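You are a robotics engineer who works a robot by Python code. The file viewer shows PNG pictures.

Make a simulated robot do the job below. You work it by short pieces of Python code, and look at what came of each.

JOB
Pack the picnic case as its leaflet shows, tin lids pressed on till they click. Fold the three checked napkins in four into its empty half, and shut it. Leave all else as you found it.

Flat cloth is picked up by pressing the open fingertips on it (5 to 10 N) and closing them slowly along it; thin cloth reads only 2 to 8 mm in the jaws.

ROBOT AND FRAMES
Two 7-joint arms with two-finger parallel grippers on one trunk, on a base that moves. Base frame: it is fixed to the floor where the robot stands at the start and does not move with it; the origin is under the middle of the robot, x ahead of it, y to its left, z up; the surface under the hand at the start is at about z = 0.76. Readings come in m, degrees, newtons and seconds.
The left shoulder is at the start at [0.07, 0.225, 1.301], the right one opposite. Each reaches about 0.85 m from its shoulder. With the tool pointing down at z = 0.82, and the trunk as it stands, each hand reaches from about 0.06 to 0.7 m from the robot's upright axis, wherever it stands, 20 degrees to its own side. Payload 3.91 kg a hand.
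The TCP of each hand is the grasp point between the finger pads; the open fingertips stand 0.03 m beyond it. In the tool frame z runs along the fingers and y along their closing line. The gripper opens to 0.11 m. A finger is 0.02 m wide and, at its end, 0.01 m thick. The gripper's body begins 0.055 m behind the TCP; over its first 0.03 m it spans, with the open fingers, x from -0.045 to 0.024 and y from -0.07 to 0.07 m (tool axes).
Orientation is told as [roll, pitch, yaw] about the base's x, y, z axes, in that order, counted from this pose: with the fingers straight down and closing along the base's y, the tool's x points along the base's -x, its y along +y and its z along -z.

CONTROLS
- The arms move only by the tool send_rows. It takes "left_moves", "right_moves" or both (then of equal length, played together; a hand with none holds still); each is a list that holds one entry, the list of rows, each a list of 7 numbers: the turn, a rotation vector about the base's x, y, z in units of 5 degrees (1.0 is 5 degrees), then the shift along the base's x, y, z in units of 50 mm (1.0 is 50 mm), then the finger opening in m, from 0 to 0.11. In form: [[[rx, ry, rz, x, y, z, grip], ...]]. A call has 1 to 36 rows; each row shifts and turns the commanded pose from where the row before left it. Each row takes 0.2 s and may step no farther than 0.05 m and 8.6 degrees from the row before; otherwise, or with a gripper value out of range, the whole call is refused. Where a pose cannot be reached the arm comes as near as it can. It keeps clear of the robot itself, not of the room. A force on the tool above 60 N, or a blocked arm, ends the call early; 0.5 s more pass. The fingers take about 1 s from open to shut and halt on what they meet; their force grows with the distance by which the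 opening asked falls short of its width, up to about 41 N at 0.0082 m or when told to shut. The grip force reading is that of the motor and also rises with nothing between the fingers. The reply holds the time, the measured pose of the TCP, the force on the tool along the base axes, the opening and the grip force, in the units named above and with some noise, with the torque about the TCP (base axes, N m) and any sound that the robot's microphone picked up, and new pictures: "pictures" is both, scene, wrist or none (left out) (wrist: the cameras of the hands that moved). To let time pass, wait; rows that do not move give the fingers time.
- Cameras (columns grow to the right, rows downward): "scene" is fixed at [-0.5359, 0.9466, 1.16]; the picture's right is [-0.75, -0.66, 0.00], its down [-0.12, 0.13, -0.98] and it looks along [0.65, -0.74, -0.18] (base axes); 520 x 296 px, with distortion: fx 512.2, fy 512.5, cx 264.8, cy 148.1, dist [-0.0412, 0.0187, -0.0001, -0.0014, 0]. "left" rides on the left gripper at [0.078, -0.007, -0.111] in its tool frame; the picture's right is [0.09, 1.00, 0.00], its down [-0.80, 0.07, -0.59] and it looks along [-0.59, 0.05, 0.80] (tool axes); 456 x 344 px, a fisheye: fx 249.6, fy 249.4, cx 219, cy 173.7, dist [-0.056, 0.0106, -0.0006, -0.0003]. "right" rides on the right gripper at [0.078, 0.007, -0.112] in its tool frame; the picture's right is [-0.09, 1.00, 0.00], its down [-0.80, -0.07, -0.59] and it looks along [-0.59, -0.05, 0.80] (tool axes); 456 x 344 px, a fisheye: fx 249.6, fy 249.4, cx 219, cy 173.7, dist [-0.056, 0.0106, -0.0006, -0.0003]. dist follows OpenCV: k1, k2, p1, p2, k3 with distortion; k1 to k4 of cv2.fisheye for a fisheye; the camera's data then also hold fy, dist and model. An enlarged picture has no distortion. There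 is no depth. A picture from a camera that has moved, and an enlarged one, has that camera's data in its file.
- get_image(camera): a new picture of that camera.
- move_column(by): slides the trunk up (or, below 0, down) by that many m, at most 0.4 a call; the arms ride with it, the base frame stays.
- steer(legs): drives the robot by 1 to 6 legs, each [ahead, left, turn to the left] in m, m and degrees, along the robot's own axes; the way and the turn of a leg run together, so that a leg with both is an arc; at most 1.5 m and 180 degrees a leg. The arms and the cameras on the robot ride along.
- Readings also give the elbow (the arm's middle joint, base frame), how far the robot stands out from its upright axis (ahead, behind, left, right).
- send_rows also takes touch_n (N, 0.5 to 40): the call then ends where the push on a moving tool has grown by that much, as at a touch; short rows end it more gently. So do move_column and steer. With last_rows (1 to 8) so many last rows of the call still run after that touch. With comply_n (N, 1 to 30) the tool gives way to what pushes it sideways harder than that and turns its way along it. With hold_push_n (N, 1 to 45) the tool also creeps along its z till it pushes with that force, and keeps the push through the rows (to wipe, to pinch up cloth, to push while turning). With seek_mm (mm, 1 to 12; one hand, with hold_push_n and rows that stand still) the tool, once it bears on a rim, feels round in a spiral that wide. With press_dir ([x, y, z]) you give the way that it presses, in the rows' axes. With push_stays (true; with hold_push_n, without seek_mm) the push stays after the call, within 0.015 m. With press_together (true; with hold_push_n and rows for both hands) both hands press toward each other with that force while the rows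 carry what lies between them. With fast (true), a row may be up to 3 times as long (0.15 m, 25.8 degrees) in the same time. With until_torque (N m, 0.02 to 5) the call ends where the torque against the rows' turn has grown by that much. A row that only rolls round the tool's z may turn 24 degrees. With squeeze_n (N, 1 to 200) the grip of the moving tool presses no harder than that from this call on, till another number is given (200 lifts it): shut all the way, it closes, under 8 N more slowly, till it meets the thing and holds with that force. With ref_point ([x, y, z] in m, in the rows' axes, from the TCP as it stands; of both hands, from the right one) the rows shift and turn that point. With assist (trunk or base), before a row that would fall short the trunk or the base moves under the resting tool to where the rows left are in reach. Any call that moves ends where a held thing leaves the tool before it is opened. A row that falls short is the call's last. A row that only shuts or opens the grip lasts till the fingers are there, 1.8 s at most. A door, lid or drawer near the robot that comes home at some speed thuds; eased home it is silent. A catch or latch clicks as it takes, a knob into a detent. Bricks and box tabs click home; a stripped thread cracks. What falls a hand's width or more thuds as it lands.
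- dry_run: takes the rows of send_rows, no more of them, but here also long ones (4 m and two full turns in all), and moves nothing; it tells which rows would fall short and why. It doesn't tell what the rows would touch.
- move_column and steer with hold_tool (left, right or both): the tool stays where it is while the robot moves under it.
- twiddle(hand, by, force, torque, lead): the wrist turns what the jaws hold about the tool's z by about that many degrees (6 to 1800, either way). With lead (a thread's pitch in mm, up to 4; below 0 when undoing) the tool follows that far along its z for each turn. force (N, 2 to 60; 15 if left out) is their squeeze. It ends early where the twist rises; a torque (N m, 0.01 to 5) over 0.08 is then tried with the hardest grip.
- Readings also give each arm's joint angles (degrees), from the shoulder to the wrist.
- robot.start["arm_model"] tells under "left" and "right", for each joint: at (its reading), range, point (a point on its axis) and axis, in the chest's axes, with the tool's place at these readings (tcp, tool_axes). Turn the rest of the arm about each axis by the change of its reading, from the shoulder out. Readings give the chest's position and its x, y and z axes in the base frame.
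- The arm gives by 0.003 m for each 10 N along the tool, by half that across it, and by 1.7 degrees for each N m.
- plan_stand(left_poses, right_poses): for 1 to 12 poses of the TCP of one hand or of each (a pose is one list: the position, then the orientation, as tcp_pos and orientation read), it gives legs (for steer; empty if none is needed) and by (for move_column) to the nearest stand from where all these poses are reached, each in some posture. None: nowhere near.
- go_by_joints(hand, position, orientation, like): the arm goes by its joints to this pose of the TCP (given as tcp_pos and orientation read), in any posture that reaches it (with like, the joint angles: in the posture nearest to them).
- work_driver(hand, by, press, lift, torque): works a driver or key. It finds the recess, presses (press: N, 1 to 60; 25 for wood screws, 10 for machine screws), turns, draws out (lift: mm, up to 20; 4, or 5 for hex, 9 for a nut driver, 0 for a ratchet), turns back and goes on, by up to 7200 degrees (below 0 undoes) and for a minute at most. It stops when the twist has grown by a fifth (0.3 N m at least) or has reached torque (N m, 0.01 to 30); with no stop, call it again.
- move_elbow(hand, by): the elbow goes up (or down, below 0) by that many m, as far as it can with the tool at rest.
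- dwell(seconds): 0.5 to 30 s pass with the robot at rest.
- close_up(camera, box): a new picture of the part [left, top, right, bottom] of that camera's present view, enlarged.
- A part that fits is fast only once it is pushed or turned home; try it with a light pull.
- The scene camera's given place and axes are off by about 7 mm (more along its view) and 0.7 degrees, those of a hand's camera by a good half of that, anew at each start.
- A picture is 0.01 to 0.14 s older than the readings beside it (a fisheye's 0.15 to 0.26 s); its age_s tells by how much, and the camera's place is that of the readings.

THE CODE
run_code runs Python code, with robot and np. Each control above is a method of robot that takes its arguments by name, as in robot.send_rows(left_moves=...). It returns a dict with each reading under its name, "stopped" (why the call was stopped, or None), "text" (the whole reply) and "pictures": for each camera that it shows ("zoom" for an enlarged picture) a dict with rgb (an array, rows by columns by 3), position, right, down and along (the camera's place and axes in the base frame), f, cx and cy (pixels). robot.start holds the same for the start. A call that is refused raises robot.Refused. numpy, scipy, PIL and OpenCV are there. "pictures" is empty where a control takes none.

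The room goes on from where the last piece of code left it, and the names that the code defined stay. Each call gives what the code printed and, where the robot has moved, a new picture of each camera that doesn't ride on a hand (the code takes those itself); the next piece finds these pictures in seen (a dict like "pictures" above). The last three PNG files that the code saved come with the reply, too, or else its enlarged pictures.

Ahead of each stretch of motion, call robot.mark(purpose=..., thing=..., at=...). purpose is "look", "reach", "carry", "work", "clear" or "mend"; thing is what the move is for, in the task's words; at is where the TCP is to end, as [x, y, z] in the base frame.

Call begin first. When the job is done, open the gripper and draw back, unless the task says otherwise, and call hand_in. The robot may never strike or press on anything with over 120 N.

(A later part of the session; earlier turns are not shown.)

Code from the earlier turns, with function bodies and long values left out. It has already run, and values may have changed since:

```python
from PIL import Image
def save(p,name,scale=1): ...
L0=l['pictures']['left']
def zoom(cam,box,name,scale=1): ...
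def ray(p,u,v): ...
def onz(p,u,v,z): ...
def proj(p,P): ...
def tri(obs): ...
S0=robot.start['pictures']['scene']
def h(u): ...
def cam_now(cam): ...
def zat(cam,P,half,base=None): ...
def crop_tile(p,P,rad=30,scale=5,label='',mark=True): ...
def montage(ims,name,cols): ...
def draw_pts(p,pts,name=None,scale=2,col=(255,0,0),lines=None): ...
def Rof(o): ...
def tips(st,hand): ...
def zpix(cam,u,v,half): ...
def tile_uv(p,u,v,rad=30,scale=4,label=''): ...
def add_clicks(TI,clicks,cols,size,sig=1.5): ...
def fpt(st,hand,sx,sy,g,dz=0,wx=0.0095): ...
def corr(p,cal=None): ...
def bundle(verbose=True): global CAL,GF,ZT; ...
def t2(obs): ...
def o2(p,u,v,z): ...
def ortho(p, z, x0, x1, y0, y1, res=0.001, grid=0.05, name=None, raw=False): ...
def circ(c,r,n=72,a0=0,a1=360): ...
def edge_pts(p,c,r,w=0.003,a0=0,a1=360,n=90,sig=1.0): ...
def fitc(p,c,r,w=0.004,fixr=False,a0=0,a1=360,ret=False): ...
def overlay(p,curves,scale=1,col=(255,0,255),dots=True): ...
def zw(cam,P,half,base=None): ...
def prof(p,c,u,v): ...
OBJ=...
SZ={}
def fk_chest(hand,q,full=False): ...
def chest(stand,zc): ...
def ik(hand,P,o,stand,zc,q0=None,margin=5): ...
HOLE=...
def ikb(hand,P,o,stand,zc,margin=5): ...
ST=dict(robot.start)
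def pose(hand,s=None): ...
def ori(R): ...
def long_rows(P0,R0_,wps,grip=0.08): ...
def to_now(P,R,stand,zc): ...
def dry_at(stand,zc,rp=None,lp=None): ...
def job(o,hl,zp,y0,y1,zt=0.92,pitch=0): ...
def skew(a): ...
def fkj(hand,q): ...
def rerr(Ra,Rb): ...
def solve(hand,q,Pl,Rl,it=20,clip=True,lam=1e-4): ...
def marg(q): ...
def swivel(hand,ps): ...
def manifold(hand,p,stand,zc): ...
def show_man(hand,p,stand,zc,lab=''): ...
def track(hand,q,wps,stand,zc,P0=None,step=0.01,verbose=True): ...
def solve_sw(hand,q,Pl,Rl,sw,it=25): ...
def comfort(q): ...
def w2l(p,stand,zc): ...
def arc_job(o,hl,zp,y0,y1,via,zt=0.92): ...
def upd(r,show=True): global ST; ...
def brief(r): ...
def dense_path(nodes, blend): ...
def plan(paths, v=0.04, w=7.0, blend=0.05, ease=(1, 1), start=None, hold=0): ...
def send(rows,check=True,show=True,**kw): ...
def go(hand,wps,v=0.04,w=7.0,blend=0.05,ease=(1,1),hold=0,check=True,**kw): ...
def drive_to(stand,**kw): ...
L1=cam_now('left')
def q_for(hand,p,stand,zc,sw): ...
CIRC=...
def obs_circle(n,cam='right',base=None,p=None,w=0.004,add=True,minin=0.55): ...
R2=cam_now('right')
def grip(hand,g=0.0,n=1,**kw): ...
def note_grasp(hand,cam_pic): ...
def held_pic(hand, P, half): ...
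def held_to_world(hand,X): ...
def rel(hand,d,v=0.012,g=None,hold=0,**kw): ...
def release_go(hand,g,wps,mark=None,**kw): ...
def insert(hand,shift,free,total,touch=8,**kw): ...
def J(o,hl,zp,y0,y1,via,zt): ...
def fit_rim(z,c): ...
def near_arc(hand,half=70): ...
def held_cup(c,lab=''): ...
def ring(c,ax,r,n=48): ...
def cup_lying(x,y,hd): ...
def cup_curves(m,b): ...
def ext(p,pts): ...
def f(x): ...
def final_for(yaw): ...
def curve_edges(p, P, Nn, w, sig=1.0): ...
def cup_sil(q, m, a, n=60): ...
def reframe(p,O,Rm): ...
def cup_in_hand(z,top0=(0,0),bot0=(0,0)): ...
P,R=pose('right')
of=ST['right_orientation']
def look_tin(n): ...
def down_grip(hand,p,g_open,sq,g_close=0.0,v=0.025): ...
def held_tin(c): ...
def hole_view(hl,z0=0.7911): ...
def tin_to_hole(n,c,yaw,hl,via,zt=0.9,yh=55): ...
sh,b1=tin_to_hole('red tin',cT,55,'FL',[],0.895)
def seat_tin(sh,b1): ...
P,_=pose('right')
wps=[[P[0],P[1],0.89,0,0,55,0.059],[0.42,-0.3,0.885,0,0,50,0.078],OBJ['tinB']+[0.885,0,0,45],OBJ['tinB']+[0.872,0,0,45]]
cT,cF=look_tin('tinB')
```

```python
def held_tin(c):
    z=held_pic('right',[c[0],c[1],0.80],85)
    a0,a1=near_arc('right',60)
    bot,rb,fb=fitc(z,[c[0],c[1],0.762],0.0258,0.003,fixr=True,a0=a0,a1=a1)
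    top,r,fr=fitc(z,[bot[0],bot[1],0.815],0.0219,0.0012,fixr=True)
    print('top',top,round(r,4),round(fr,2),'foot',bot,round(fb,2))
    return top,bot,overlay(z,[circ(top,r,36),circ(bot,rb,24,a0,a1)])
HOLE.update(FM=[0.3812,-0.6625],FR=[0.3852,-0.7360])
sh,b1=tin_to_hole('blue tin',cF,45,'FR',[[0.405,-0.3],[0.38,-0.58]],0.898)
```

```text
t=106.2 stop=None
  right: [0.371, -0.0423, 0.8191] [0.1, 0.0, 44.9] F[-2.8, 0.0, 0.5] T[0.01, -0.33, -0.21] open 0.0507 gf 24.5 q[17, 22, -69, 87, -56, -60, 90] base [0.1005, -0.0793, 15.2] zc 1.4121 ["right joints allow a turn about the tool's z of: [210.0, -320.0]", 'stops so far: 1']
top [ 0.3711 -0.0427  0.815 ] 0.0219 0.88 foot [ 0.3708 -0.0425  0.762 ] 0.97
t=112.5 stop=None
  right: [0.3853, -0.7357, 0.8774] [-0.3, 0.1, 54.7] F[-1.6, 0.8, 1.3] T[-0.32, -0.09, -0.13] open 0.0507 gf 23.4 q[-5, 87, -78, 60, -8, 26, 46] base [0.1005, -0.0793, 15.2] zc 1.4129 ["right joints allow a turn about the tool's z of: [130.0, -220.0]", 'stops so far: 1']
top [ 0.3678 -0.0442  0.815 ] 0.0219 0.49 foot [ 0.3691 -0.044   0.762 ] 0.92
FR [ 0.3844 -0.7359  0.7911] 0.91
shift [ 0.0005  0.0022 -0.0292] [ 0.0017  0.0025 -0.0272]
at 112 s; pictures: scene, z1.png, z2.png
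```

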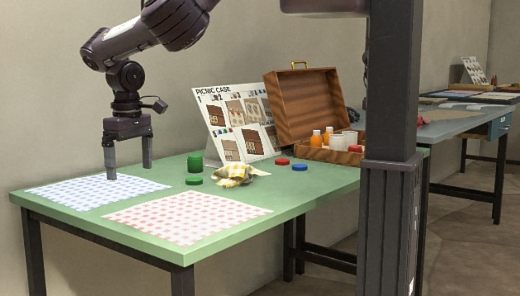

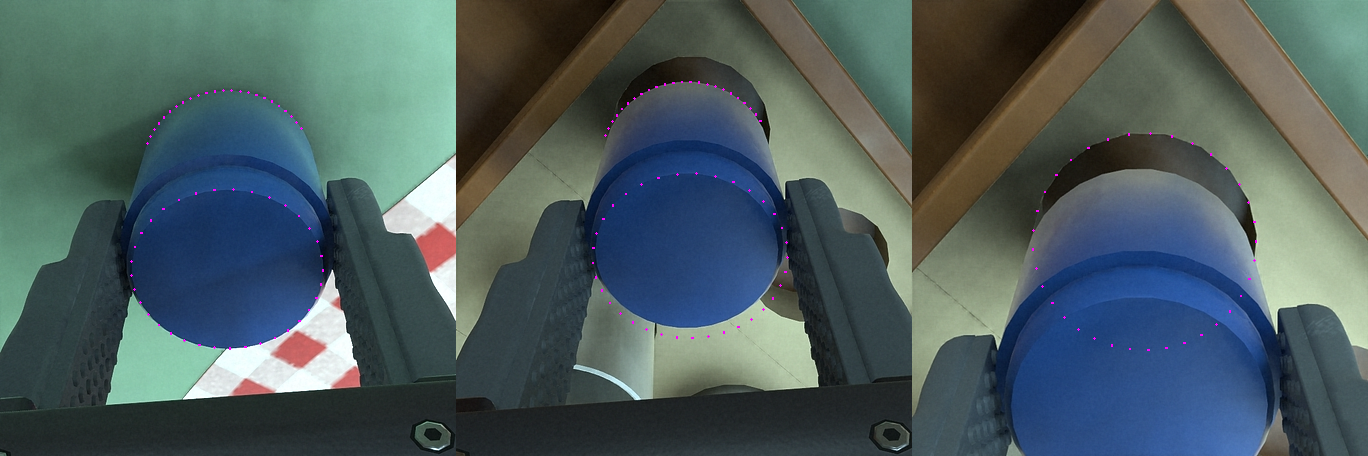

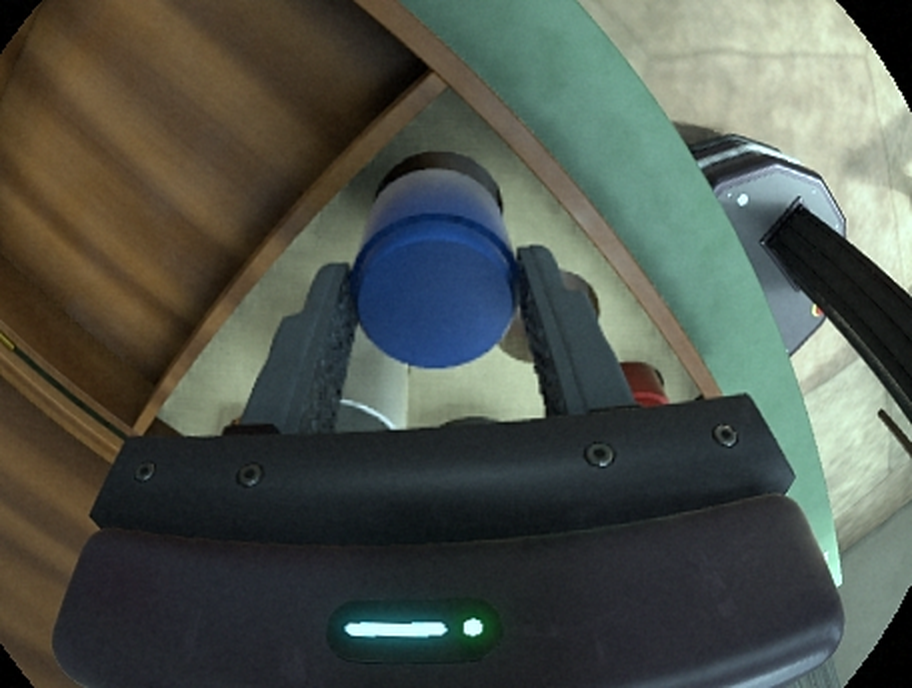

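```python
def held_tin_z(c,dzs=np.arange(0,-0.016,-0.001)):
    z=held_pic('right',[c[0],c[1],0.80],85);a0,a1=near_arc('right',65);best=None
    for dz in dzs:
        top,r,fr=fitc(z,[c[0],c[1],0.815+dz],0.0219,0.0012,fixr=True)
        if best is None or fr>best[2]: best=(top,dz,fr)
    top,r,fr=fitc(z,best[0],0.0219,0.001)
    cam=corr(z)['position'];top=cam+(top-cam)*0.0219/r;dz=top[2]-0.815
    bot,rb,fb=fitc(z,[top[0],top[1],0.762+dz],0.0258,0.002,fixr=True,a0=a0,a1=a1)
    print('slip',round(dz,4),'top',top,round(r,4),round(fr,2),'foot',bot,round(fb,2))
    return top,bot,overlay(z,[circ(top,0.0219,36),circ(bot,rb,24,a0,a1)])
t1,b1,im=held_tin_z([0.3711,-0.0427])
hc,im2,b=hole_view('FR')
sh=hc-held_to_world('right',b1);print('shift',sh,hc-held_to_world('right',t1))
montage([im,im2],'z1.png',2)
```

```text
slip -0.0086 top [ 0.3712 -0.0425  0.8064] 0.0218 0.89 foot [ 0.3709 -0.0427  0.7534] 1.0
FR [ 0.3844 -0.7359  0.7911] 0.92
shift [-0.0011  0.0005 -0.0206] [-0.0012  0.     -0.0736]
at 112 s; pictures: z1.png
```

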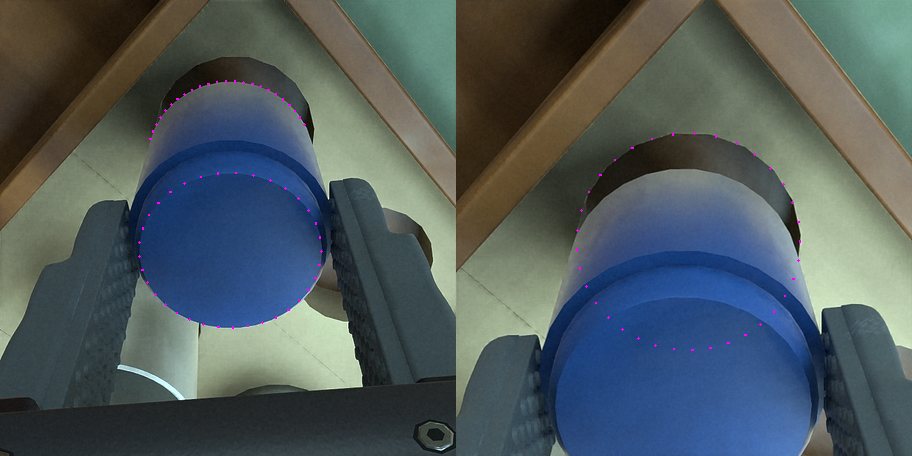

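```python
insert('right',[-0.0011,0.0003],0.01,0.046)
zb=held_to_world('right',[b1[0],b1[1],b1[2]-0.002]);print('foot at',zb)
t2_,b2,im=held_tin_z([0.3711,-0.0427]);print(held_to_world('right',t2_))
R6=cam_now('right');R6['cam']='right';save(R6,'z2.png',2)
q=corr(R2)
print(t2([(R2,588,183),(L1 if False else L0,117,178)]))
```

```text
t=114.7 stop=None
  right: [0.3844, -0.7358, 0.8353] [-0.2, 0.1, 54.6] F[0.8, -1.0, 5.6] T[0.31, 0.24, -0.03] open 0.0507 gf 23.6 q[-2, 77, -77, 48, -11, 28, 42] base [0.1005, -0.0793, 15.2] zc 1.4131 ["right joints allow a turn about the tool's z of: [360.0, -250.0]", 'stops so far: 1']
foot at [ 0.3846 -0.7365  0.7676]
slip -0.0083 top [ 0.371  -0.0427  0.8067] 0.0218 0.9 foot [ 0.3714 -0.0423  0.7537] 0.46
[ 0.3845 -0.7362  0.8229]
(array([ 0.6486, -0.2217,  0.7647]), array([0.0007, 0.0007]))
at 115 s; pictures: scene, z2.png
```

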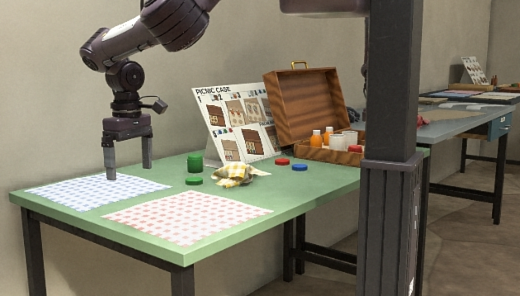

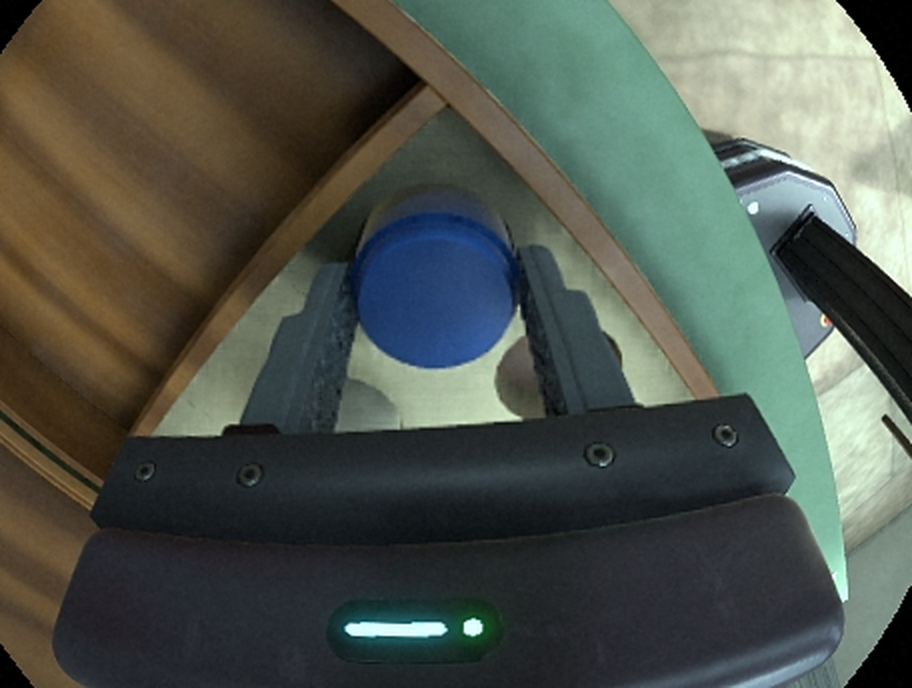

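```python
P,_=pose('right')
wps=[[P[0],P[1],0.895,0,0,55,0.059],[0.385,-0.56,0.895,0,0,55,0.07],[0.57,-0.19,0.89,0,0,60,0.078],OBJ['tinG']+[0.885,0,0,60],OBJ['tinG']+[0.872,0,0,60]]
q=track('right',ST['right_joint angles'],[w[:6] for w in wps]+[OBJ['tinG']+[0.819,0,0,60]],ST['robot x, y, heading'],ST['chest position'][2])
release_go('right',0.059,wps,('blue tin','green tin',OBJ['tinG']+[0.819]),blend=[0,0.022,0.1,0.15,0.02,0])
cT,cF=look_tin('tinG')
```

```text
[ 0.38 -0.74  0.9   0.    0.   55.  ] err 0 marg 49 sw 173 [ -5.  89. -77.  62.  -9.  28.  46.] [ 0.31 -0.56  1.39]
[ 0.38 -0.56  0.9   0.    0.   55.  ] err 0 marg 46 sw 164 [ -2.  98. -73.  98. -14.  -0.  53.] [ 0.31 -0.56  1.44]
[ 0.57 -0.19  0.89  0.    0.   60.  ] err 0 marg 13 sw 78 [ 34.  42. -58.  83. -71. -36.  69.] [ 0.41 -0.42  1.23]
[ 0.71 -0.14  0.88  0.    0.   60.  ] err 0 marg 12 sw 89 [ 53.  18. -62.  34. -66. -30.  46.] [ 0.48 -0.29  1.25]
[ 0.71 -0.14  0.87  0.    0.   60.  ] err 0 marg 19 sw 92 [ 53.  16. -62.  29. -64. -28.  43.] [ 0.48 -0.28  1.25]
[ 0.71 -0.14  0.82  0.    0.   60.  ] err 0 marg 1 sw 150 [ 52.   5. -37.   4. -42. -40.   7.] [ 0.47 -0.22  1.24]
t=121.4 stop=None
  right: [0.7074, -0.1421, 0.8694] [0.0, 0.0, 60.4] F[-0.9, -0.4, -0.2] T[0.0, -0.08, -0.05] open 0.0767 gf 0.1 q[52, 17, -61, 33, -64, -31, 44] base [0.1005, -0.0793, 15.2] zc 1.4129 ["right joints allow a turn about the tool's z of: [280.0, -270.0]", 'stops so far: 1']
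tinG [ 0.7088 -0.1441  0.815 ] 0.0221 0.3
  foot [ 0.7105 -0.1454  0.762 ] 0.32
at 121 s; pictures: scene, z2.png, z1.png
```

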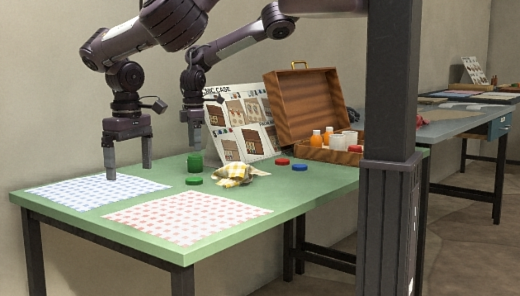

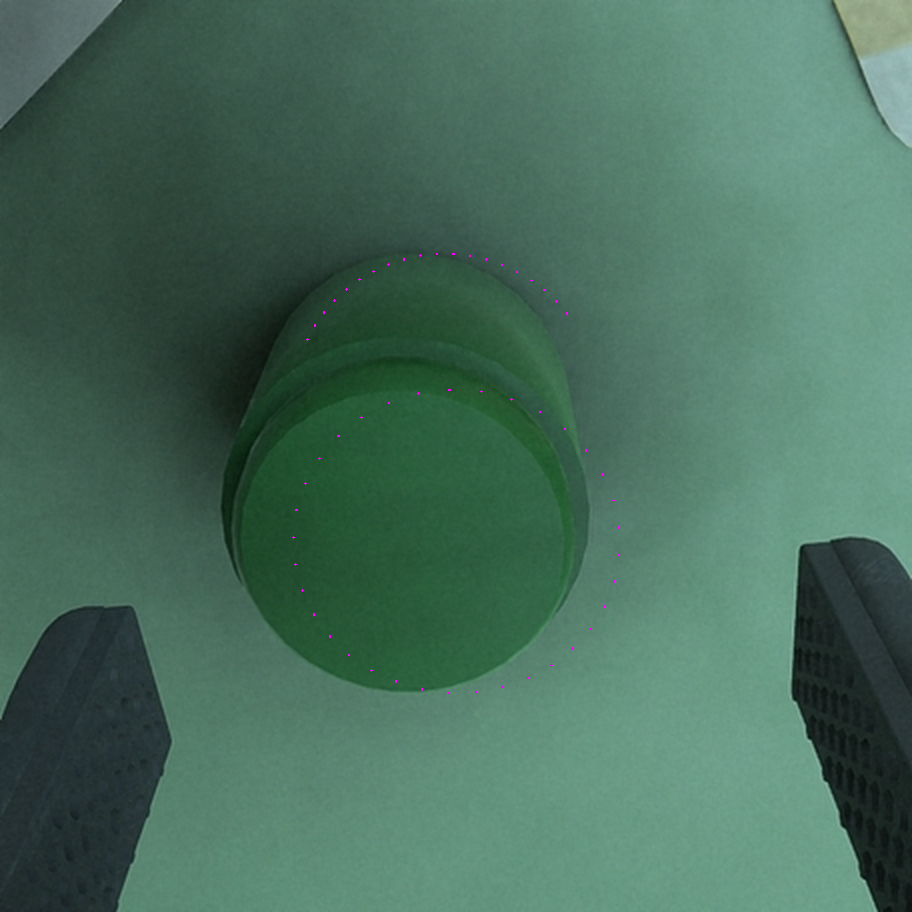

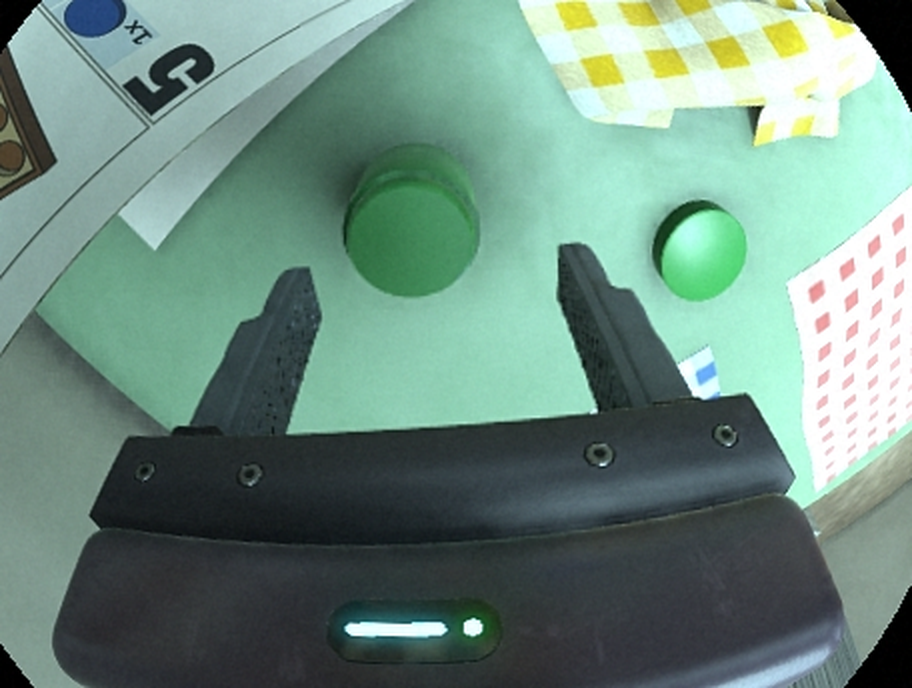

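```python
b=cam_now('right');b['cam']='right';z=zw('right',OBJ['tinG']+[0.80],75,b)
c,r,fr=fitc(z,o2(z,404,540,0.815),0.022,0.0015);print(c,r,fr)
d=pose('right')[1][:,0];a=np.degrees(np.arctan2(d[1],d[0]))
c2,r2,f2=fitc(z,[c[0],c[1],0.762],0.0258,0.002,fixr=True,a0=a-55,a1=a+55);print('  foot',c2,round(f2,2))
assert fr>0.6
upd(robot.move_column(by=-0.022))
def tin_to_hole(n,c,yaw,hl,via,zt=0.9,yh=55):
    down_grip('right',[c[0],c[1],0.818,0,0,yaw],0.078,200)
    assert 0.047<ST['right_opening']<0.054
    Rg=cam_now('right');Rg['cam']='right';note_grasp('right',Rg)
    t0,b0,im0=held_tin(c)
    robot.mark(purpose='carry',thing=n,at=HOLE[hl]+[0.827])
    P,_=pose('right')
    wps=[[P[0]-0.004,P[1]+0.003,zt,0,0,yaw]]+[v+[zt,0,0,(yaw+yh)/2] for v in via]+[HOLE[hl]+[zt,0,0,yh],HOLE[hl]+[0.878,0,0,yh]]
    r=go('right',wps,v=0.032,blend=[0,0.03]+[0.15]*len(via)+[0.02,0])
    assert not r['stopped']
    t1,b1,im1=held_tin_z(t0)
    hc,im2,b=hole_view(hl)
    sh=hc-held_to_world('right',b1);print('shift',sh,hc-held_to_world('right',t1))
    montage([im0,im1,im2],'z1.png',3);save(b,'z2.png',2)
    return sh,b1
sh,b1=tin_to_hole('green tin',c,62,'FM',[[0.56,-0.17],[0.378,-0.5]],0.905)
```

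```text
[ 0.7136 -0.1497  0.815 ] 0.023418509187891737 0.5666666666666667
  foot [ 0.7139 -0.1486  0.762 ] 0.66
Traceback (most recent call last):
  File "code54", line 6, in <module>
    assert fr>0.6
           ^^^^^^
AssertionError
at 121 s; pictures: 290_zoom.png
```

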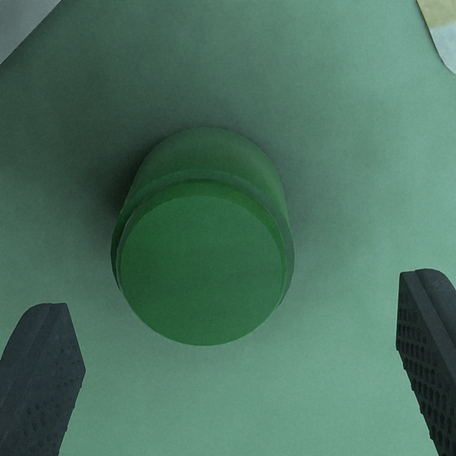

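```python
obs_circle('lidG',base=b,add=False)
c,r,fr=fitc(z,[0.7143,-0.1484,0.815],0.0219,0.0008,fixr=True);print(c,r,fr)
c2,r2,f2=fitc(z,[c[0],c[1],0.762],0.0258,0.0012,fixr=True,a0=a-65,a1=a+65);print('  foot',c2,round(f2,2))
im=overlay(z,[circ(c,r,36),circ(c2,r2,20,a-55,a+55),circ([c[0],c[1],0.806],0.026,36)],1)
s=zw('scene',[0.71,-0.145,0.79],43,S0)
montage([im,overlay(s,[circ(c,r,36),circ(c2,r2,36)]),overlay(SZ['tinG'],[circ(c,r,36),circ(c2,r2,36)])],'z1.png',3)
```

```text
lidG [ 0.6072 -0.0488  0.7742] 0.0262 1.0 d [ 1.2 -3.   0. ]
[ 0.7148 -0.1483  0.815 ] 0.0219 0.8333333333333334
  foot [ 0.7141 -0.1487  0.762 ] 0.59
at 121 s; pictures: z1.png
```

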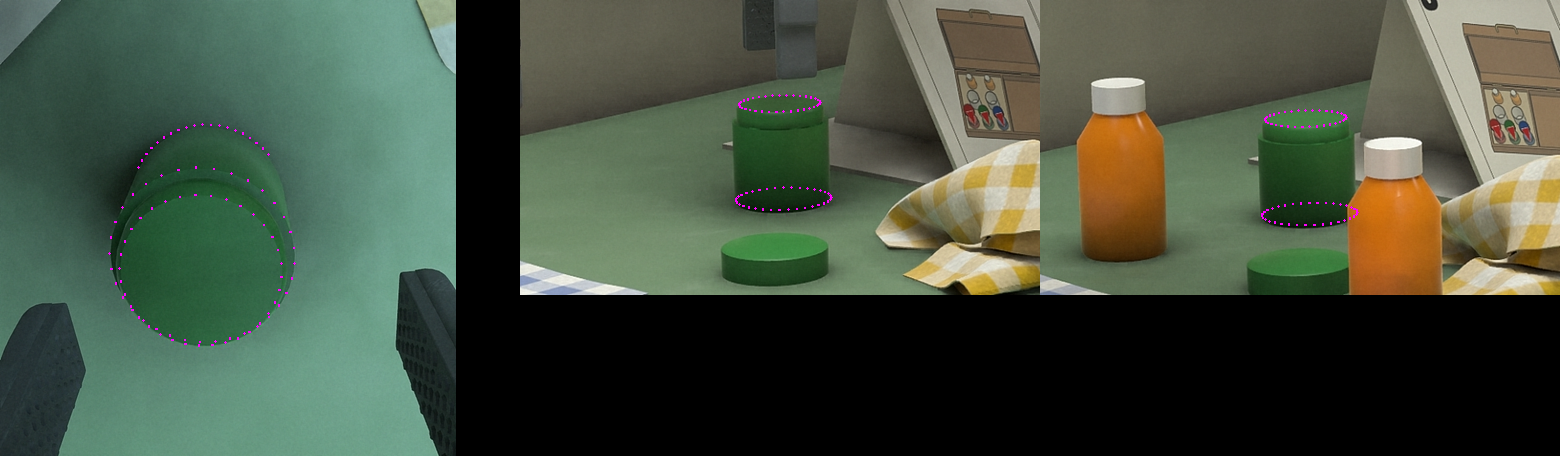

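```python
upd(robot.move_column(by=-0.022))
def tin_to_hole(n,c,yaw,hl,via,zt=0.9,yh=55):
    down_grip('right',[c[0],c[1],0.818,0,0,yaw],0.078,200)
    assert 0.047<ST['right_opening']<0.054
    Rg=cam_now('right');Rg['cam']='right';note_grasp('right',Rg)
    t0,b0,im0=held_tin(c)
    robot.mark(purpose='carry',thing=n,at=HOLE[hl]+[0.827])
    P,_=pose('right')
    wps=[[P[0]-0.004,P[1]+0.003,zt,0,0,yaw]]+[v+[zt,0,0,(yaw+yh)/2] for v in via]+[HOLE[hl]+[zt,0,0,yh],HOLE[hl]+[0.878,0,0,yh]]
    r=go('right',wps,v=0.032,blend=[0,0.03]+[0.15]*len(via)+[0.02,0])
    assert not r['stopped']
    t1,b1,im1=held_tin_z(t0)
    hc,im2,b=hole_view(hl)
    sh=hc-held_to_world('right',b1);print('shift',sh,hc-held_to_world('right',t1))
    montage([im0,im1,im2],'z1.png',3);save(b,'z2.png',2)
    return sh,b1
sh,b1=tin_to_hole('green tin',[0.7145,-0.1484],62,'FM',[[0.56,-0.17],[0.378,-0.5]],0.905)
```

```text
t=122.3 stop=None
  right: [0.7078, -0.1421, 0.8488] [0.0, 0.0, 60.3] F[-2.1, 0.7, -0.3] T[-0.05, -0.2, -0.27] open 0.0767 gf 0.0 q[52, 18, -62, 33, -64, -30, 44] base [0.1005, -0.0793, 15.2] zc 1.3911 ['stops so far: 1']
t=124.8 stop=None
  right: [0.7163, -0.1477, 0.8159] [-0.1, -0.1, 61.8] F[-2.9, 0.1, 1.5] T[-0.09, -0.35, -0.18] open 0.0504 gf 40.9 q[55, 8, -62, 10, -56, -24, 30] base [0.1005, -0.0793, 15.2] zc 1.3911 ["right joints allow a turn about the tool's z of: [290.0, -200.0]", 'stops so far: 1']
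top [ 0.7162 -0.1485  0.815 ] 0.0219 0.9 foot [ 0.7163 -0.1486  0.762 ] 0.99
t=130.9 stop=None
  right: [0.3794, -0.6631, 0.8788] [-0.1, -0.2, 55.3] F[-1.0, 0.2, 0.7] T[0.0, -0.17, -0.26] open 0.0504 gf 40.6 q[16, 97, -95, 83, -11, 14, 46] base [0.1005, -0.0793, 15.2] zc 1.3918 ["right joints allow a turn about the tool's z of: [130.0, -220.0]", 'stops so far: 1']
slip 0.0003 top [ 0.7161 -0.1486  0.8153] 0.022 0.9 foot [ 0.7162 -0.1486  0.7623] 0.88
FM [ 0.3815 -0.6619  0.7911] 1.0
shift [ 0.0022  0.002  -0.0341] [ 0.0025  0.0021 -0.0871]
at 131 s; pictures: scene, z1.png, z2.png
```

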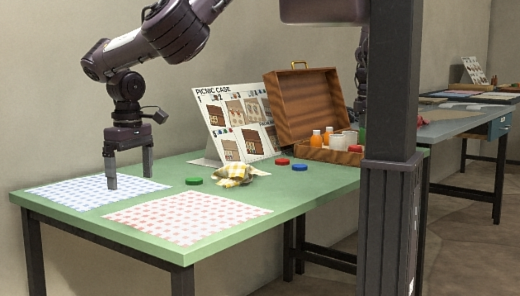

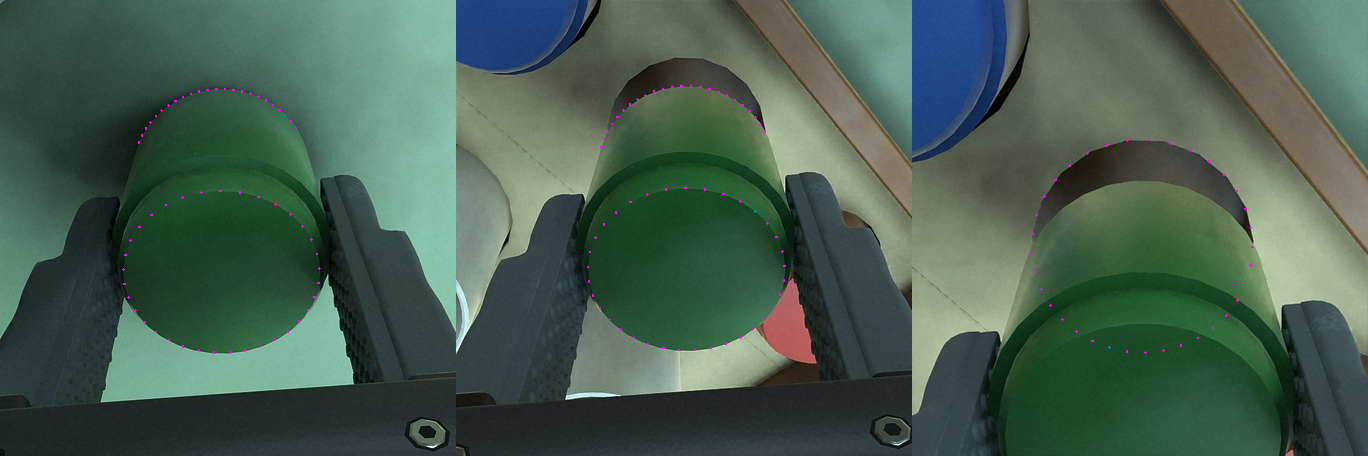

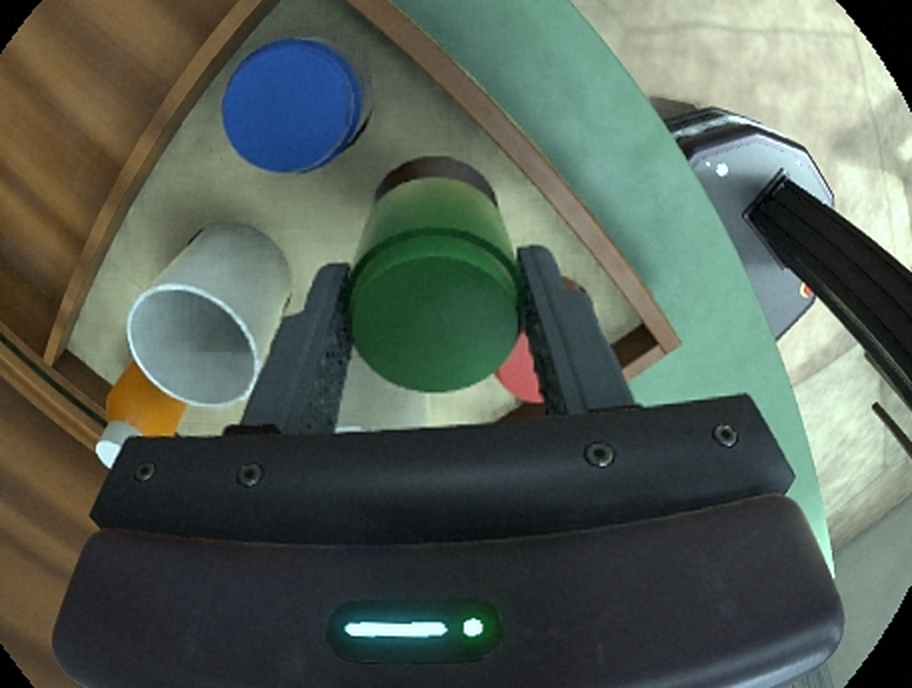

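```python
insert('right',[0.0022,0.002],0.02,0.06)
zb=held_to_world('right',[b1[0],b1[1],b1[2]-0.002]);print('foot at',zb)
assert abs(zb[2]-0.768)<0.003
P,_=pose('right')
OBJ['lidB']=[0.4731,-0.3968]
wps=[[P[0],P[1],0.89,0,0,55,0.059],[0.385,-0.54,0.89,0,0,55,0.07],OBJ['lidB']+[0.87,0,0,55,0.078],OBJ['lidB']+[0.835,0,0,55]]
release_go('right',0.059,wps,('green tin','blue lid',OBJ['lidB']+[0.792]),blend=[0,0.022,0.06,0.04,0])
def look_lid(n):
    b=cam_now('right');b['cam']='right'
    z=zw('right',OBJ[n]+[0.77],60,b)
    c,r,fr=fitc(z,OBJ[n]+[0.774],0.0263,0.003);print(n,c,round(r,4),round(fr,2))
    d=pose('right')[1][:,0];a=np.degrees(np.arctan2(d[1],d[0]))
    overlay(z,[circ(c,r,36),circ([c[0],c[1],0.76],r,20,a-55,a+55)],2).save('z2.png');save(b,'z1.png',2)
    return c,r
cL,rL=look_lid('lidB')
```

```text
t=134.0 stop=stopped in row 6 (right hand): the force on the tool changed by as much as was asked; the commanded pose now lies on the row's line, as far along as the tool got
  right: [0.382, -0.6618, 0.8235] [-0.1, -0.1, 55.3] F[0.6, -0.3, 1.5] T[-0.01, 0.17, -0.17] open 0.0504 gf 40.9 q[14, 87, -96, 72, -8, 14, 48] base [0.1005, -0.0793, 15.2] zc 1.3917 ["right joints allow a turn about the tool's z of: [120.0, -220.0]", 'stops so far: 1', "stopped in row 6 (right hand): the force on the tool changed by as much as was asked; the commanded pose now lies on the row's line, as far along as the tool got"]
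foot at [ 0.3818 -0.6627  0.7679]
t=137.5 stop=None
  right: [0.4725, -0.396, 0.8348] [0.1, 0.2, 54.7] F[-1.1, 0.4, 0.8] T[-0.2, -0.3, -0.15] open 0.0775 gf 0.1 q[25, 76, -77, 98, -40, -19, 62] base [0.1005, -0.0793, 15.2] zc 1.3918 ["right joints allow a turn about the tool's z of: [110.0, -240.0]", 'stops so far: 1']
lidB [ 0.4718 -0.3988  0.774 ] 0.0255 1.0
at 138 s; pictures: scene, z2.png, z1.png
```

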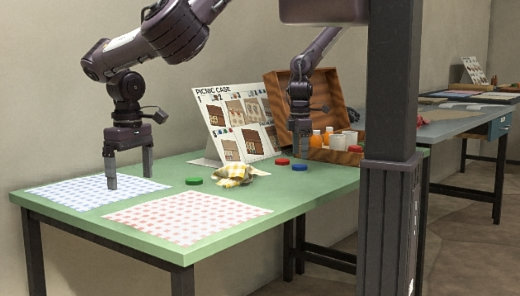

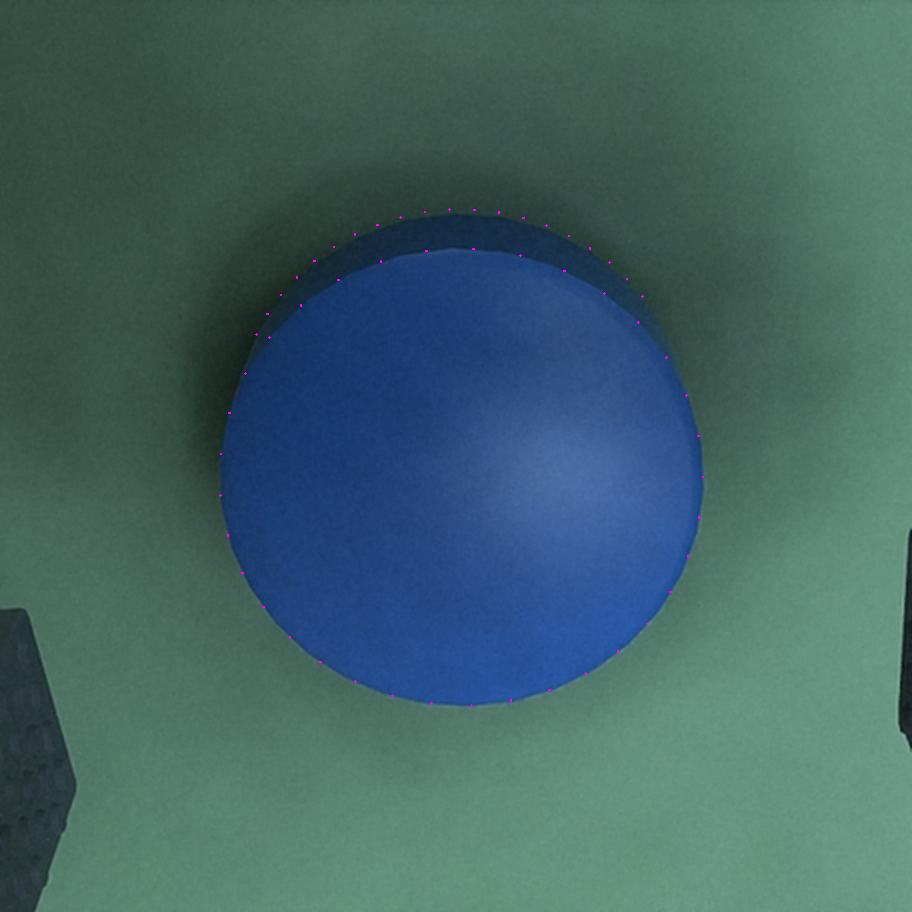

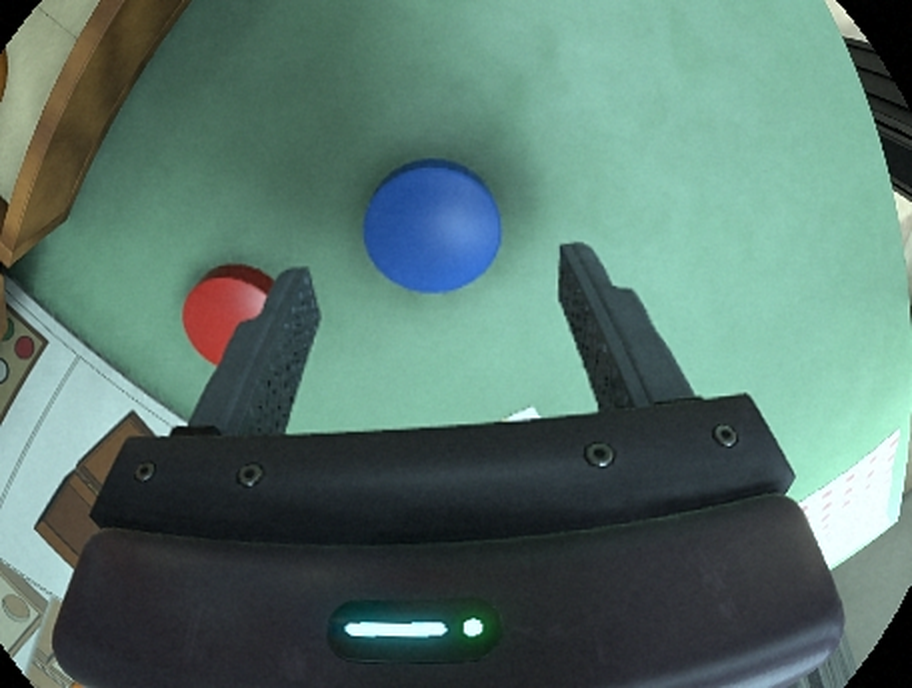

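```python
for i in range(2):
    r=robot.get_image(camera='right');b=r['pictures']['right'];b['cam']='right';print(r['text'],b['position'],b['age_s'],r.get('clock'))
    z=zw('right',OBJ['lidB']+[0.77],60,b)
    print(fitc(z,OBJ['lidB']+[0.774],0.0263,0.003), z['position'],z['f'],z['age_s'])
z=zw('right',OBJ['lidR']+[0.77],40,b);print(fitc(z,OBJ['lidR']+[0.774],0.0263,0.003))
s=zw('scene',[0.4731,-0.3968,0.80],43,S0)
overlay(s,[circ(OBJ['lidB']+[0.774],0.0263,36),circ(OBJ['lidB']+[0.76],0.0263,36),tips(ST,'right'),circ(OBJ['lidR']+[0.774],0.0263,36),circ(OBJ['lidR']+[0.76],0.0263,36)],2).save('z1.png')
```

```text
taken [ 0.4223 -0.4553  0.9457] 0.179 None
(array([ 0.4718, -0.3988,  0.774 ]), np.float64(0.025450843396798872), np.float64(1.0)) [ 0.4223 -0.4553  0.9457] 842.9 0.179
taken [ 0.4223 -0.4553  0.9457] 0.179 None
(array([ 0.4718, -0.3988,  0.774 ]), np.float64(0.025451191968044996), np.float64(1.0)) [ 0.4223 -0.4553  0.9457] 842.9 0.179
(array([ 0.5675, -0.4223,  0.774 ]), np.float64(0.028412917887316), np.float64(0.5))
at 138 s; pictures: z1.png
```

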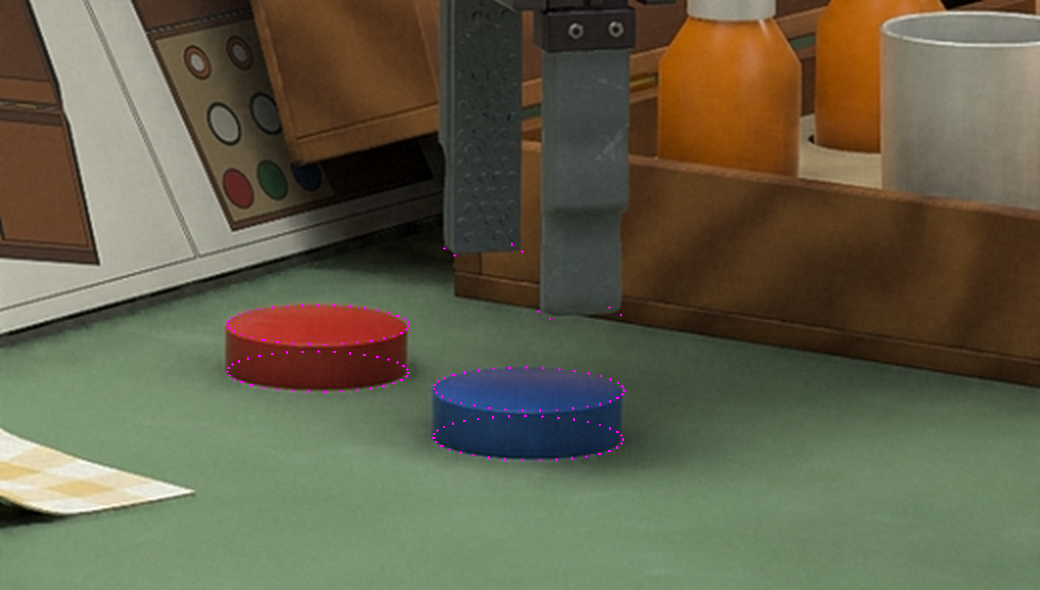

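```python
def held_lid(c):
    z=held_pic('right',[c[0],c[1],0.772],75)
    a0,a1=near_arc('right',55)
    top,r,fr=fitc(z,[c[0],c[1],0.7738],0.0263,0.002)
    cam=corr(z)['position'];top2=cam+(top-cam)*0.0263/r
    bot,rb,fb=fitc(z,[top[0],top[1],0.7602],r,0.0015,fixr=True,a0=a0,a1=a1)
    print('lid top',top,round(r,4),round(fr,2),'dz',round(top2[2]-top[2],4),'rim',bot,round(fb,2))
    return top,bot,overlay(z,[circ(top,r,36),circ(bot,rb,24,a0,a1)])
def tin_view(hl):
    b=cam_now('right');b['cam']='right';c=np.array(HOLE[hl]+[0.814])
    z=zw('right',c,60,b);d=pose('right')[1][:,0];a=np.degrees(np.arctan2(d[1],d[0]))
    c1,r1,f1=fitc(z,c,0.0259,0.002,fixr=True,a0=a-70,a1=a+70)
    c2,r2,f2=fitc(z,[c1[0],c1[1],0.823],0.0219,0.001,fixr=True,a0=a-55,a1=a+55)
    print(hl,'shoulder',c1,round(f1,2),'top',c2,round(f2,2))
    return c1,c2,overlay(z,[circ(c1,r1,24,a-70,a+70),circ(c2,r2,18,a-55,a+55)]),b
def lid_to_tin(n,c,yaw,hl,via,zt=0.895,yh=55):
    down_grip('right',[c[0],c[1],0.792,0,0,yaw],0.078,200,v=0.02)
    assert 0.048<ST['right_opening']<0.055
    Rg=cam_now('right');Rg['cam']='right';note_grasp('right',Rg)
    t0,b0,im0=held_lid(c)
    robot.mark(purpose='carry',thing=n,at=HOLE[hl]+[0.846])
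    P,_=pose('right')
    wps=[[P[0],P[1],0.875,0,0,yaw]]+[v+[zt,0,0,(yaw+yh)/2] for v in via]+[HOLE[hl]+[zt,0,0,yh],HOLE[hl]+[0.883,0,0,yh]]
    r=go('right',wps,v=0.034,blend=[0,0.05]+[0.1]*len(via)+[0.015,0],hold=2)
    assert not r['stopped']
    t1,b1,im1=held_lid(t0)
    c1,c2,im2,b=tin_view(hl)
    w=held_to_world('right',t1);wb=held_to_world('right',b1);print('shift',c1-w,c2-w,c2-wb)
    montage([im0,im1,im2],'z1.png',3);save(b,'z2.png',2)
    return c1,c2,t1,b1
HOLE.update(FL=[0.3776,-0.5888],FM=[0.3816,-0.6623],FR=[0.3846,-0.7362])
o=lid_to_tin('blue lid',[0.4733,-0.3968],55,'FR',[[0.385,-0.55]])
```

```text
t=139.8 stop=None
  right: [0.4734, -0.3972, 0.792] [0.2, -0.2, 55.2] F[1.1, 0.2, 0.7] T[-0.24, -0.05, -0.11] open 0.0515 gf 41.0 q[25, 70, -82, 90, -35, -17, 58] base [0.1005, -0.0793, 15.2] zc 1.3915 ["right joints allow a turn about the tool's z of: [120.0, -240.0]", 'stops so far: 1']
lid top [ 0.4734 -0.3978  0.7738] 0.0262 0.91 dz -0.0006 rim [ 0.4736 -0.3976  0.7602] 1.0
t=143.3 stop=None
  right: [0.3852, -0.7365, 0.8825] [-0.2, -0.1, 54.8] F[0.8, -0.5, 2.9] T[-0.06, 0.16, -0.19] open 0.0515 gf 40.6 q[12, 92, -94, 66, -8, 26, 46] base [0.1005, -0.0793, 15.2] zc 1.3915 ["right joints allow a turn about the tool's z of: [120.0, -220.0]", 'stops so far: 1']
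lid top [ 0.4733 -0.3979  0.7738] 0.0261 0.9 dz -0.0008 rim [ 0.4735 -0.3977  0.7602] 0.96
FR shoulder [ 0.3844 -0.737   0.814 ] 0.83 top [ 0.3844 -0.737   0.823 ] 0.98
shift [-0.0008  0.0003 -0.0503] [-0.0008  0.0003 -0.0413] [-0.001   0.0002 -0.0277]
at 143 s; pictures: scene, z1.png, z2.png
```

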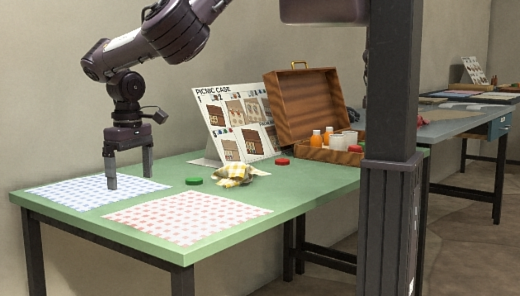

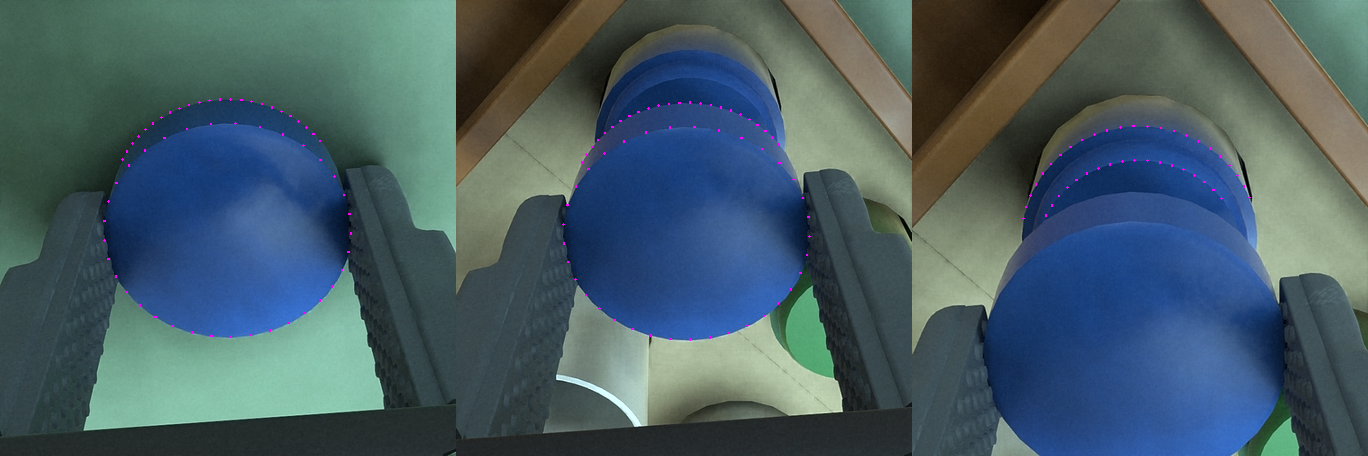

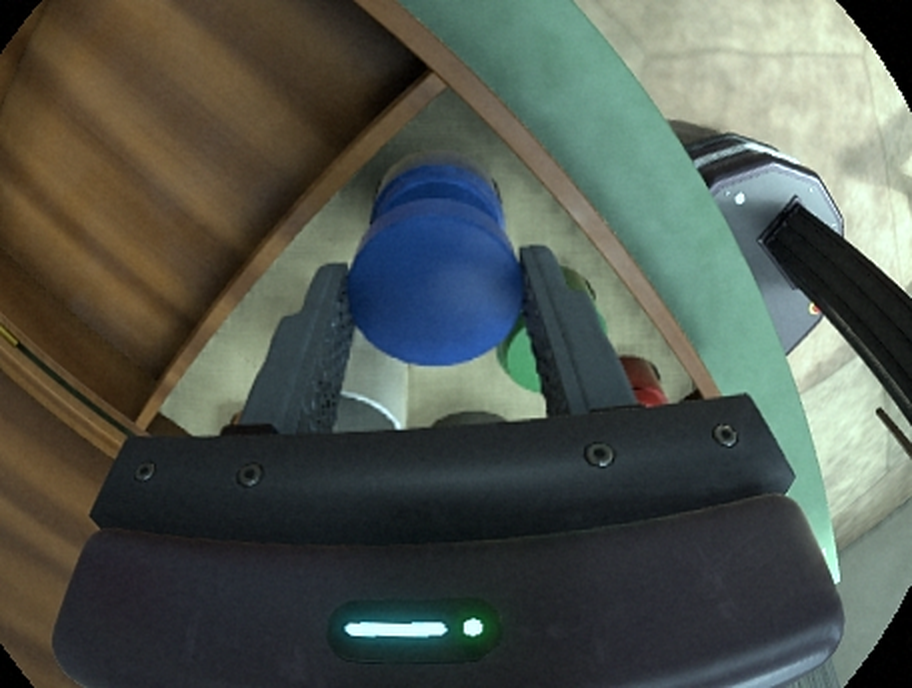

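```python
c1,c2,t1,b1=o
insert('right',[-0.0008,0.0003],0.02,0.041,touch=7)
print('rim at',held_to_world('right',b1))
```

```text
t=145.6 stop=stopped in row 5 (right hand): the force on the tool changed by as much as was asked; the commanded pose now lies on the row's line, as far along as the tool got
  right: [0.3843, -0.7361, 0.8473] [-0.1, -0.1, 54.8] F[-0.8, 0.0, 3.3] T[-0.07, -0.06, -0.23] open 0.0515 gf 40.8 q[10, 85, -94, 58, -6, 27, 48] base [0.1005, -0.0793, 15.2] zc 1.3914 ["right joints allow a turn about the tool's z of: [130.0, -220.0]", 'stops so far: 1', "stopped in row 5 (right hand): the force on the tool changed by as much as was asked; the commanded pose now lies on the row's line, as far along as the tool got"]
rim at [ 0.3845 -0.7368  0.8155]
at 146 s; pictures: scene
```

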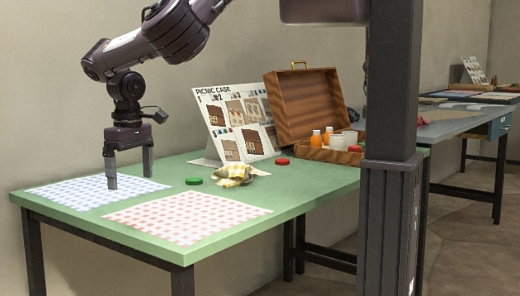

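```python
robot.mark(purpose='work',thing='blue lid',at=HOLE['FR']+[0.845])
r=rel('right',[0,0,-0.012],v=0.002,touch_n=28)
print('rim at',held_to_world('right',b1));print(r['text'])
t2_,b2,im=held_lid(t1);print(held_to_world('right',t2_));im.save('z1.png')
```

```text
t=147.1 stop=None
  right: [0.384, -0.736, 0.8459] [-0.2, 0.1, 54.6] F[-2.3, 3.6, 24.2] T[-0.02, -0.06, -0.28] open 0.0515 gf 41.3 q[10, 84, -94, 56, -6, 28, 48] base [0.1005, -0.0793, 15.2] zc 1.3917 ["right joints allow a turn about the tool's z of: [130.0, -230.0]", 'heard: snap', 'stops so far: 1']
rim at [ 0.3842 -0.7368  0.8141]
clock: 147.1
left_tcp_pos: [0.4361, 0.2918, 0.8873]
left_orientation: [-0.1, 0.1, 14.9]
left_wrist_force: [-0.9, -0.5, -0.2]
left_ft_torque: [0.17, -0.06, -0.03]
left_opening: 0.11
left_grasp_force: 0.0
left_joint angles: [23.1, 43.4, -39.5, 86.2, -79.0, -41.4, 107.4]
left_elbow: [0.159, 0.372, 1.189]
right_tcp_pos: [0.384, -0.736, 0.8459]
right_orientation: [-0.2, 0.1, 54.6]
right_wrist_force: [-2.3, 3.6, 24.2]
right_ft_torque: [-0.02, -0.06, -0.28]
right_opening: 0.0515
right_grasp_force: 41.3
right_joint angles: [9.7, 84.0, -94.1, 55.9, -6.2, 28.0, 48.0]
right_elbow: [0.311, -0.563, 1.341]
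right joints allow a turn about the tool's z of: [130.0, -230.0]
trunk travel left (down, up): [-0.887, 0.053]
robot x, y, heading: [0.1005, -0.0793, 15.2]
stands out: [0.49, 0.26, 0.5, 0.77]
chest position: [0.1027, -0.0764, 1.3917]
chest axes: [[0.9656, 0.2601, -0.0018], [-0.2601, 0.9656, -0.0024], [0.0011, 0.0027, 1.0]]
heard: snap
stops so far: 1
lid top [ 0.4733 -0.3979  0.7738] 0.0262 0.87 dz -0.0005 rim [ 0.4736 -0.3979  0.7602] 0.68
[ 0.384  -0.7368  0.8277]
at 147 s; pictures: scene, z1.png
```

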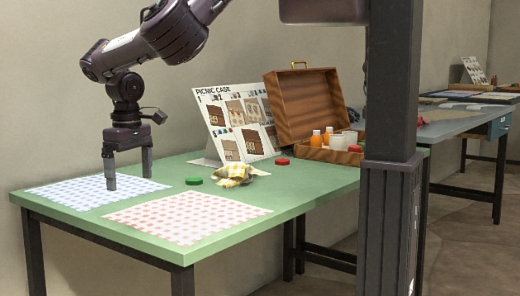

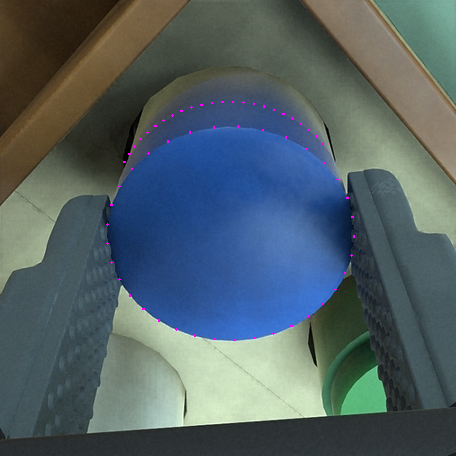

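```python
z0=held_pic('right',[t1[0],t1[1],0.76],60)
r=rel('right',[0,0,0.0155],v=0.006,hold=2)
z1=held_pic('right',[t1[0],t1[1],0.76],60)
montage([Image.fromarray(z0['rgb']),Image.fromarray(z1['rgb'])],'z1.png',2)
```

```text
t=148.2 stop=None
  right: [0.384, -0.7357, 0.8507] [-0.2, -0.1, 54.8] F[-0.2, -0.9, -0.5] T[0.12, -0.06, -0.41] open 0.0515 gf 41.1 q[10, 86, -94, 59, -6, 27, 48] base [0.1005, -0.0794, 15.2] zc 1.3914 ["right joints allow a turn about the tool's z of: [120.0, -220.0]", 'stops so far: 1']
at 148 s; pictures: scene, z1.png
```

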